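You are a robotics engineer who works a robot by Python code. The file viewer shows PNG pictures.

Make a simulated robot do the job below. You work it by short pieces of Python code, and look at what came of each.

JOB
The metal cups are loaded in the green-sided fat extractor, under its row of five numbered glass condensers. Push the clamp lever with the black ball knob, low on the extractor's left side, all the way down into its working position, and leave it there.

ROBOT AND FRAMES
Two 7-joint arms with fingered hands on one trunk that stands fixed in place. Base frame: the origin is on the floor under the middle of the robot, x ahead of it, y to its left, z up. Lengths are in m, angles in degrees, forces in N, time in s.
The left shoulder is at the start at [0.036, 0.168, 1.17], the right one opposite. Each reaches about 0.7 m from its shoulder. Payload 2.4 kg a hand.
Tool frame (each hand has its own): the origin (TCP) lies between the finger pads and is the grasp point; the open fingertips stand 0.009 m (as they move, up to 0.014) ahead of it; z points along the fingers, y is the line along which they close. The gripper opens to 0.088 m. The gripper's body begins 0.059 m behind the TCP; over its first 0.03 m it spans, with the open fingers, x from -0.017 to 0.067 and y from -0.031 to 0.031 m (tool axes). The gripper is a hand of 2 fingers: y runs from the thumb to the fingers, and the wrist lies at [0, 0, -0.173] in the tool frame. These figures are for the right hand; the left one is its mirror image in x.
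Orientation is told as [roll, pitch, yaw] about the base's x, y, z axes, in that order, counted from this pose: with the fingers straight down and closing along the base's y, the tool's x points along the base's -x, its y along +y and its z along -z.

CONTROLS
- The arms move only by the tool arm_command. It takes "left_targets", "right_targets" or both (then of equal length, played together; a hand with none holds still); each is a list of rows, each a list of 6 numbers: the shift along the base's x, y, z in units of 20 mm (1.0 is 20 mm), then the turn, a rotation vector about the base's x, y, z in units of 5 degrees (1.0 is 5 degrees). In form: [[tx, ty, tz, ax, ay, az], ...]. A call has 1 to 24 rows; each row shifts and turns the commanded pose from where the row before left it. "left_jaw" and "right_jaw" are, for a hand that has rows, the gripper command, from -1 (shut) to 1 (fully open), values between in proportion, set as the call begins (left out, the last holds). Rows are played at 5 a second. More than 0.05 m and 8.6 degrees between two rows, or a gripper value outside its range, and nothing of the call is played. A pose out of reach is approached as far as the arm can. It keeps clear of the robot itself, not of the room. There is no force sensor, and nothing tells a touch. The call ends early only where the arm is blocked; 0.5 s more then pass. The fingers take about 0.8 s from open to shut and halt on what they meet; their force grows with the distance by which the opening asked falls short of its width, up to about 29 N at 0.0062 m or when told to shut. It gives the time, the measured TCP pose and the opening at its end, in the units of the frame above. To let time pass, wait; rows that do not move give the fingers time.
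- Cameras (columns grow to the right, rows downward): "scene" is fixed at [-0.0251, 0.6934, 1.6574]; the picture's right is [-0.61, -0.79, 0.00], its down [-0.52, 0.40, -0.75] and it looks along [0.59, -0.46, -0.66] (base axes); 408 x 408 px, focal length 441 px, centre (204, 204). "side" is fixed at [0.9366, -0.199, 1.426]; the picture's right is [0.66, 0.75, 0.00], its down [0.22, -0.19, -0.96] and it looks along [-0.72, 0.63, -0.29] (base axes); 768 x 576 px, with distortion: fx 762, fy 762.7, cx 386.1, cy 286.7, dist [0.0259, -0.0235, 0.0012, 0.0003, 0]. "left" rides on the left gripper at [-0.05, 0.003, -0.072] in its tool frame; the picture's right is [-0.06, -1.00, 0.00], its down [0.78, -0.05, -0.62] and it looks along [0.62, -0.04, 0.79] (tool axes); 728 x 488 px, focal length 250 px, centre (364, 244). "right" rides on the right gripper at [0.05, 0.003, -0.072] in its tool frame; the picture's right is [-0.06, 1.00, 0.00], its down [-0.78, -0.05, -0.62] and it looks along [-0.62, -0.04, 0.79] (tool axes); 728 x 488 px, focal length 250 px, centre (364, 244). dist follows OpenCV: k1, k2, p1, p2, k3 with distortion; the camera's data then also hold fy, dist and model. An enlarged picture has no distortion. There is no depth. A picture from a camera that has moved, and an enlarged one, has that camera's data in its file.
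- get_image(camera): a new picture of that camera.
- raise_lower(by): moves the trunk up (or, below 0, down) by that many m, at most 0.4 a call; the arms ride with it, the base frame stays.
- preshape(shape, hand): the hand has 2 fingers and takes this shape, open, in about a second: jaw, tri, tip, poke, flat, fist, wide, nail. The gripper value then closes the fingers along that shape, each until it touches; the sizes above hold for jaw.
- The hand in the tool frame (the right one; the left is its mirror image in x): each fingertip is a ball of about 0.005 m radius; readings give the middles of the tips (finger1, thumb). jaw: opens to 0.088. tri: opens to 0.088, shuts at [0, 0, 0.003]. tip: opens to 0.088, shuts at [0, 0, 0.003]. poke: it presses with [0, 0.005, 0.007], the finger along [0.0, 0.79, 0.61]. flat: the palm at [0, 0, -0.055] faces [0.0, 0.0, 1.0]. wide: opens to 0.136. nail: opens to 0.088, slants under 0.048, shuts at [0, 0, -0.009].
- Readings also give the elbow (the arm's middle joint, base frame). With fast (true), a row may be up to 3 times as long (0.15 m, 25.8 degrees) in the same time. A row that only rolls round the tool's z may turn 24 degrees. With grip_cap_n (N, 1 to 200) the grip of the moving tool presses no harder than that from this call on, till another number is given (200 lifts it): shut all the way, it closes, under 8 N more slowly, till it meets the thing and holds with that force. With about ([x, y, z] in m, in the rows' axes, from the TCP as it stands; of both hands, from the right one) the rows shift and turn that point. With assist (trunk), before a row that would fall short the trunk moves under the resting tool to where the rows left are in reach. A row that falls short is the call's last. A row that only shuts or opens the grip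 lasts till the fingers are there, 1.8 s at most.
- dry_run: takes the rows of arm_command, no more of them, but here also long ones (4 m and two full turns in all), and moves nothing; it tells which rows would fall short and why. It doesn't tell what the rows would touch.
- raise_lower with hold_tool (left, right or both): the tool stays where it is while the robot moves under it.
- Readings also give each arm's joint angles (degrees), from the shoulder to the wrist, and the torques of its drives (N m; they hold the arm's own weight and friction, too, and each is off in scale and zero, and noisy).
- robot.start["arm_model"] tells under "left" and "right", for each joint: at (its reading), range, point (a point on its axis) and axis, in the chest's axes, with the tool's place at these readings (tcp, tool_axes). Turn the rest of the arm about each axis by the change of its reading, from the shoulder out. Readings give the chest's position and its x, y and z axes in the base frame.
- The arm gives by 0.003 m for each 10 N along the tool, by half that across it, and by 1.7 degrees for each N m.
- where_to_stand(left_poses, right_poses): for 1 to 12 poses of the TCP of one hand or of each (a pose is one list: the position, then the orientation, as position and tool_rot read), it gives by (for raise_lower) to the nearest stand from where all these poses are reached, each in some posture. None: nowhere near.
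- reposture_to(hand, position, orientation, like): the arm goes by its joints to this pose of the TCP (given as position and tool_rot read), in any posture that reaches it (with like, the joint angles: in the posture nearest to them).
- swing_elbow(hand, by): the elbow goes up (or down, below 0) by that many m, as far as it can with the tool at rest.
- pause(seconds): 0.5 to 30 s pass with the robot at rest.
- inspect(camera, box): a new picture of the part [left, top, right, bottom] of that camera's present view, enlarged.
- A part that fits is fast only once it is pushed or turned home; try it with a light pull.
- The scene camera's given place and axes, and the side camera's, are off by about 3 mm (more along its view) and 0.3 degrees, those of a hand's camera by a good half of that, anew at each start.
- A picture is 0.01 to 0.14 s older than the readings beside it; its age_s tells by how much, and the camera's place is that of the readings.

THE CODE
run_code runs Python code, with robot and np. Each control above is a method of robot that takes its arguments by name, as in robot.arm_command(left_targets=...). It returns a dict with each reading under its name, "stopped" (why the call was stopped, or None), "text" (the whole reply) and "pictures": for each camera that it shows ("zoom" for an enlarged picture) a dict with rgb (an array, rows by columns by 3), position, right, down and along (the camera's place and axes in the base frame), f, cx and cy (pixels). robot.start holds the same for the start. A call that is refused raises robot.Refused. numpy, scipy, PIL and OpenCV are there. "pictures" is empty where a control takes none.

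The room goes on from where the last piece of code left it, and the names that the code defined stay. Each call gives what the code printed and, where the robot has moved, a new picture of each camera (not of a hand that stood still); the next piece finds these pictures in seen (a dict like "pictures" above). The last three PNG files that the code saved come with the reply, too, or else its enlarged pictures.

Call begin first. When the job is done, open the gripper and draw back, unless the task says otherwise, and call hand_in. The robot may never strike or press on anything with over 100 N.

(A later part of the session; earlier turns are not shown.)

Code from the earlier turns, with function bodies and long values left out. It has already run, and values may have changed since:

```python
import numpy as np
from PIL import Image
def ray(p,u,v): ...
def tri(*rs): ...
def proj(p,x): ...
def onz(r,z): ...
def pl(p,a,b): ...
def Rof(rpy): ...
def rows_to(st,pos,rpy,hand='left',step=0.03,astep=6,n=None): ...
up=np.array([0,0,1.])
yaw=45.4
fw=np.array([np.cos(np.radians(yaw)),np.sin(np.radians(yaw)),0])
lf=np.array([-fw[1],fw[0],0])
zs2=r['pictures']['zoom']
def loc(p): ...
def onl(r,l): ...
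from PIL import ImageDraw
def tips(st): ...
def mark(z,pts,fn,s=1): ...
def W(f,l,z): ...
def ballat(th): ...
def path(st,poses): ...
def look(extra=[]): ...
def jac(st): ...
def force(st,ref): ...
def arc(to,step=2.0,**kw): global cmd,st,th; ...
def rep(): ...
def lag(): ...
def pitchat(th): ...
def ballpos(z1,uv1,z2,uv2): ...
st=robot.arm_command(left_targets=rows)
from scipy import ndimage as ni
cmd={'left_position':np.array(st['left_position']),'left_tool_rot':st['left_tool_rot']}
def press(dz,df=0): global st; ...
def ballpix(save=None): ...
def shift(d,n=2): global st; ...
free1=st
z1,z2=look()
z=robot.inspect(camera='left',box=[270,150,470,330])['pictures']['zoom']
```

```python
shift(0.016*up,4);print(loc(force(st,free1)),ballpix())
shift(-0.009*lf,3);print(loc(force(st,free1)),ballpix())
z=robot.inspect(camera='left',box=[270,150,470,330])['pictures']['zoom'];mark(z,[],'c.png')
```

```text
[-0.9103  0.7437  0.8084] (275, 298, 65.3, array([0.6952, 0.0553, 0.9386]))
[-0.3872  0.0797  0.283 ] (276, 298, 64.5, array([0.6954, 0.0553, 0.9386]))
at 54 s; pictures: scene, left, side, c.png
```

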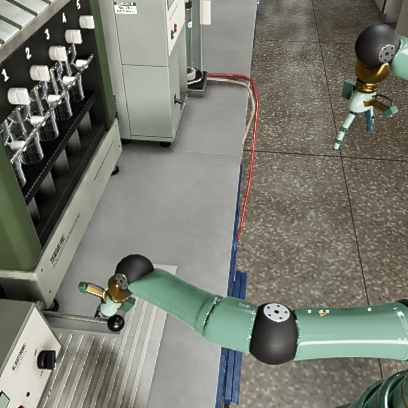

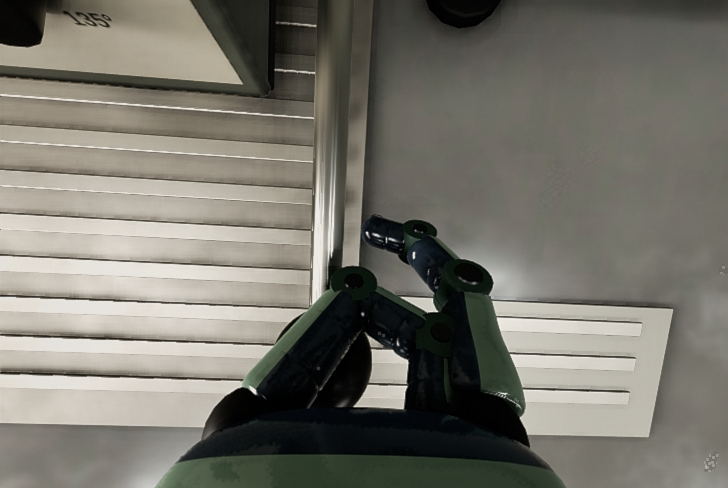

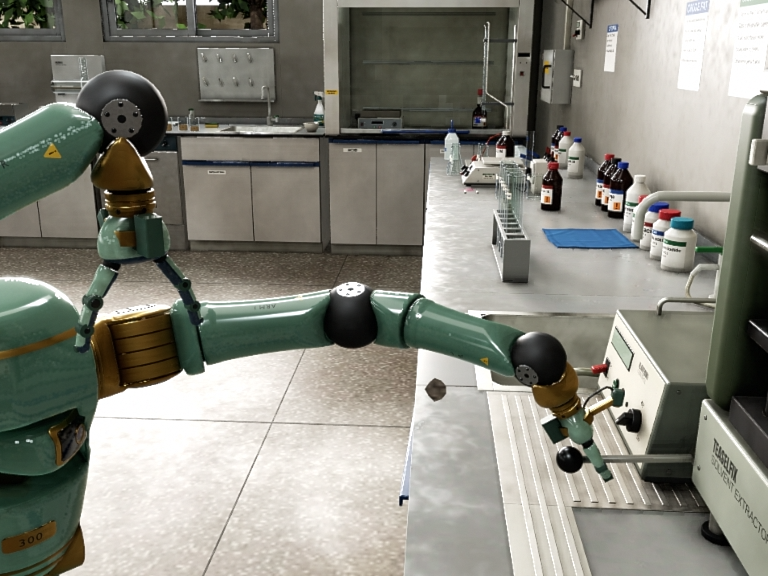

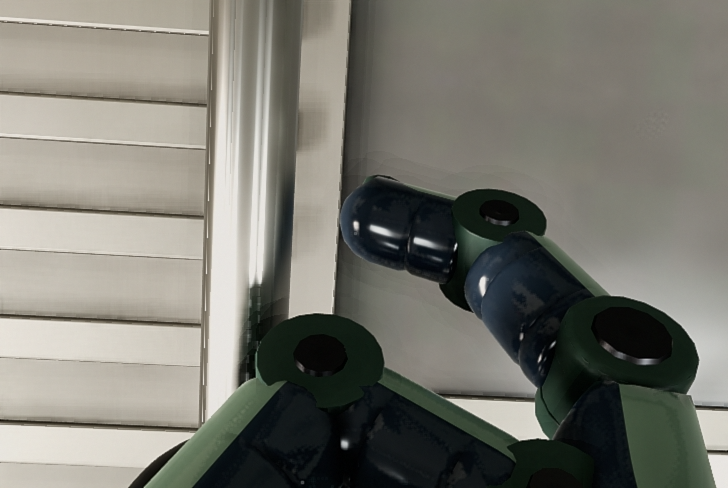

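```python
shift(0.06*up,6);print(ballpix())
st=robot.arm_command(left_targets=path(st,[(W(0.63,0.03,1.12),[0,-55,yaw],10)]))
st=robot.preshape(shape='jaw',hand='left')
st=robot.arm_command(left_targets=[[0]*6]*3,left_jaw=1,grip_cap_n=200)
st=robot.pause(seconds=5);print(st['text']);print(ballpix())
Image.fromarray(robot.inspect(camera='side',box=[540,330,768,540])['pictures']['zoom']['rgb']).save('a.png')
z=robot.inspect(camera='scene',box=[0,20,130,240])['pictures']['zoom']
Image.fromarray(z['rgb']).resize((816,816),Image.LANCZOS).save('b.png')
Image.fromarray(robot.inspect(camera='right',box=[470,290,728,488])['pictures']['zoom']['rgb']).save('c.png')
```

```text
(275, 299, 64.1, array([0.6952, 0.0553, 0.9384]))
time_s: 64.6
left_position: [0.4216, 0.4691, 1.1196]
left_tool_rot: [-0.1, -55.0, 45.6]
left_opening: 0.0876
left_shape: jaw
left_fingertips: [[0.0001, 0.0499, 0.0037], [-0.0007, -0.0505, 0.0024]]
left_joint angles: [148.1, 80.8, -114.6, 102.8, -125.9, 87.6, -31.4]
left_joint torques: [4.52, -8.17, 2.65, -0.28, -0.11, -0.04, -0.02]
left_elbow: [0.1016, 0.4308, 1.1128]
right_position: [0.355, 0.0455, 1.2049]
right_tool_rot: [-0.2, 0.0, 0.0]
right_opening: 0.0881
right_shape: jaw
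right_fingertips: [[0.0001, 0.0495, 0.0045], [-0.0002, -0.0488, 0.0023]]
right_joint angles: [140.8, 1.0, -86.5, 56.6, 127.5, -115.5, -24.3]
right_joint torques: [6.71, 0.95, 2.01, -0.94, 0.03, 0.02, -0.02]
right_elbow: [0.2423, -0.1469, 1.2562]
trunk travel left (down, up): [-0.3, 0.55]
chest position: [0.0322, 0.0027, 1.0691]
chest axes: [[0.9929, -0.0002, -0.1186], [0.0, 1.0, -0.0019], [0.1186, 0.0019, 0.9929]]
(290, 313, 44.7, array([0.6986, 0.0553, 0.9351]))
at 65 s; pictures: scene, left, side, a.png, b.png, c.png
```

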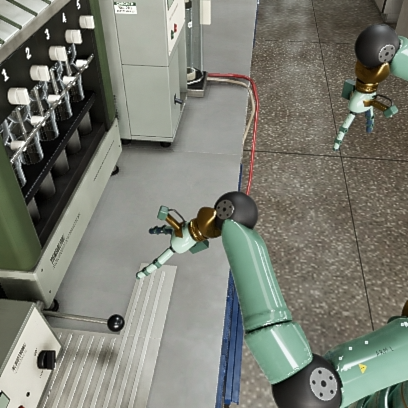

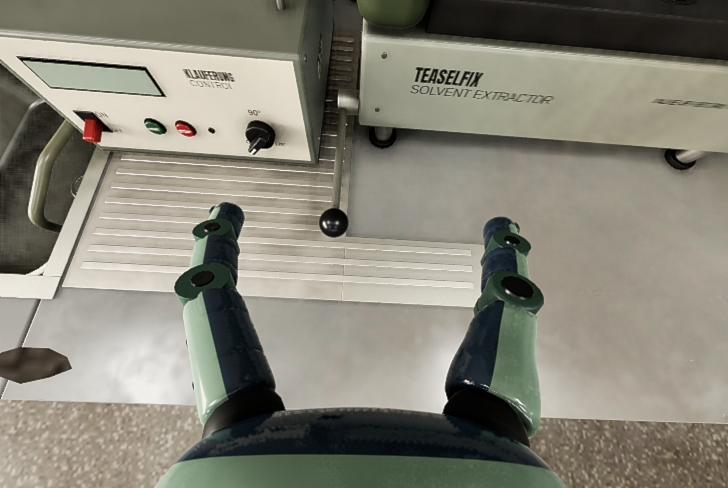

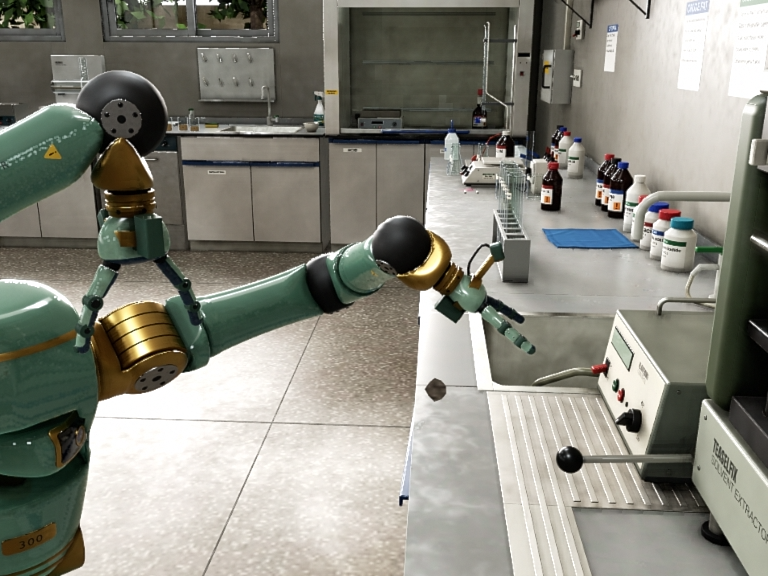

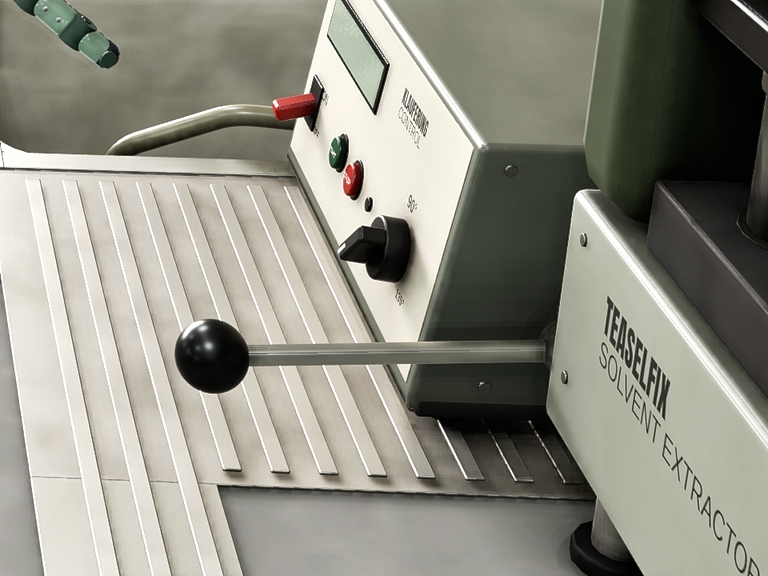

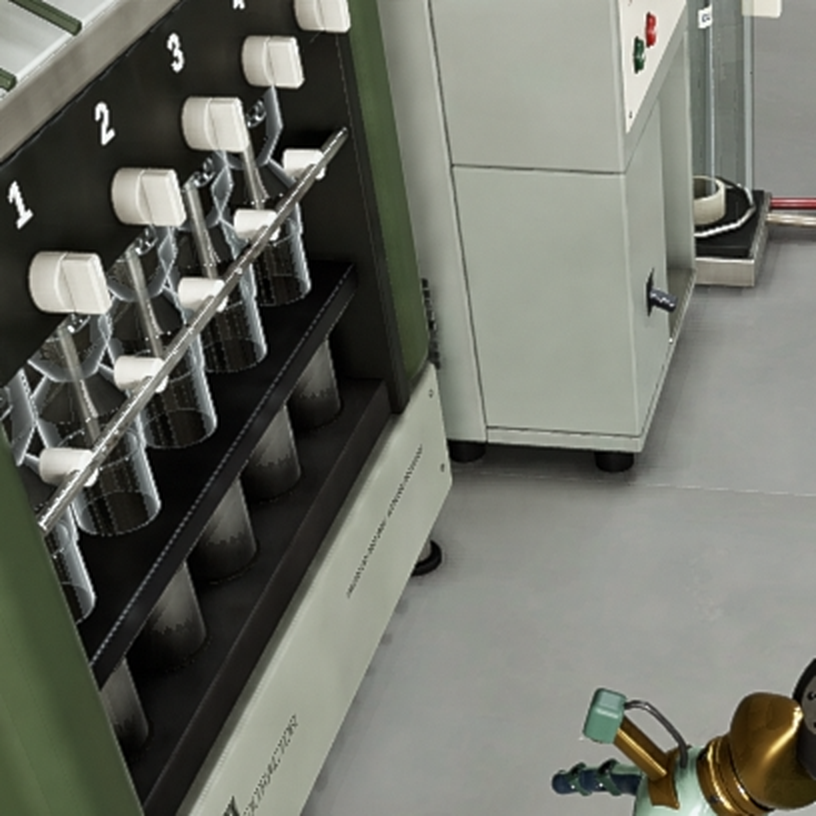

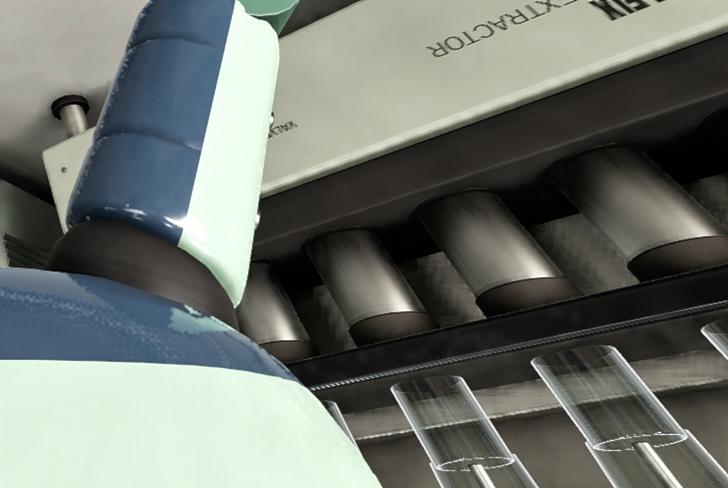

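```python
z=robot.inspect(camera='side',box=[530,410,650,510])['pictures']['zoom']
im=Image.fromarray(z['rgb']);d=ImageDraw.Draw(im);d.ellipse([275-68,298-68,275+68,298+68],outline='red');im.save('a.png')
```

```text
at 65 s; pictures: a.png
```

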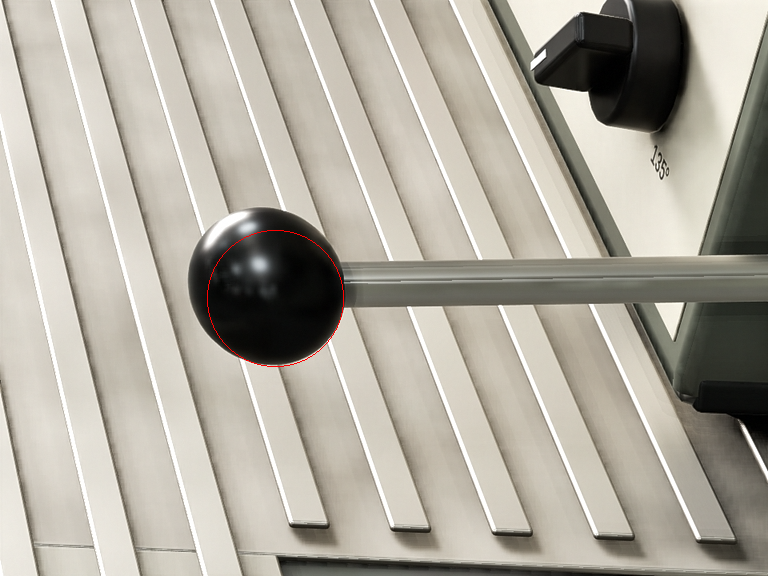

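```python
print('pressed',loc(onl(ray(z1,148,242),0.0553)),'now',loc(onl(ray(z,266.5,287),0.0553)),'start',loc(onl(ray(zs2,180.5,115),0.0553)))
```

```text
pressed [0.6929 0.0553 0.9415] now [0.6932 0.0553 0.9412] start [0.7285 0.0553 1.0504]
at 65 s; pictures: none, as the robot has not moved
```

Request:
hand_in()

```text
Handed in.
```

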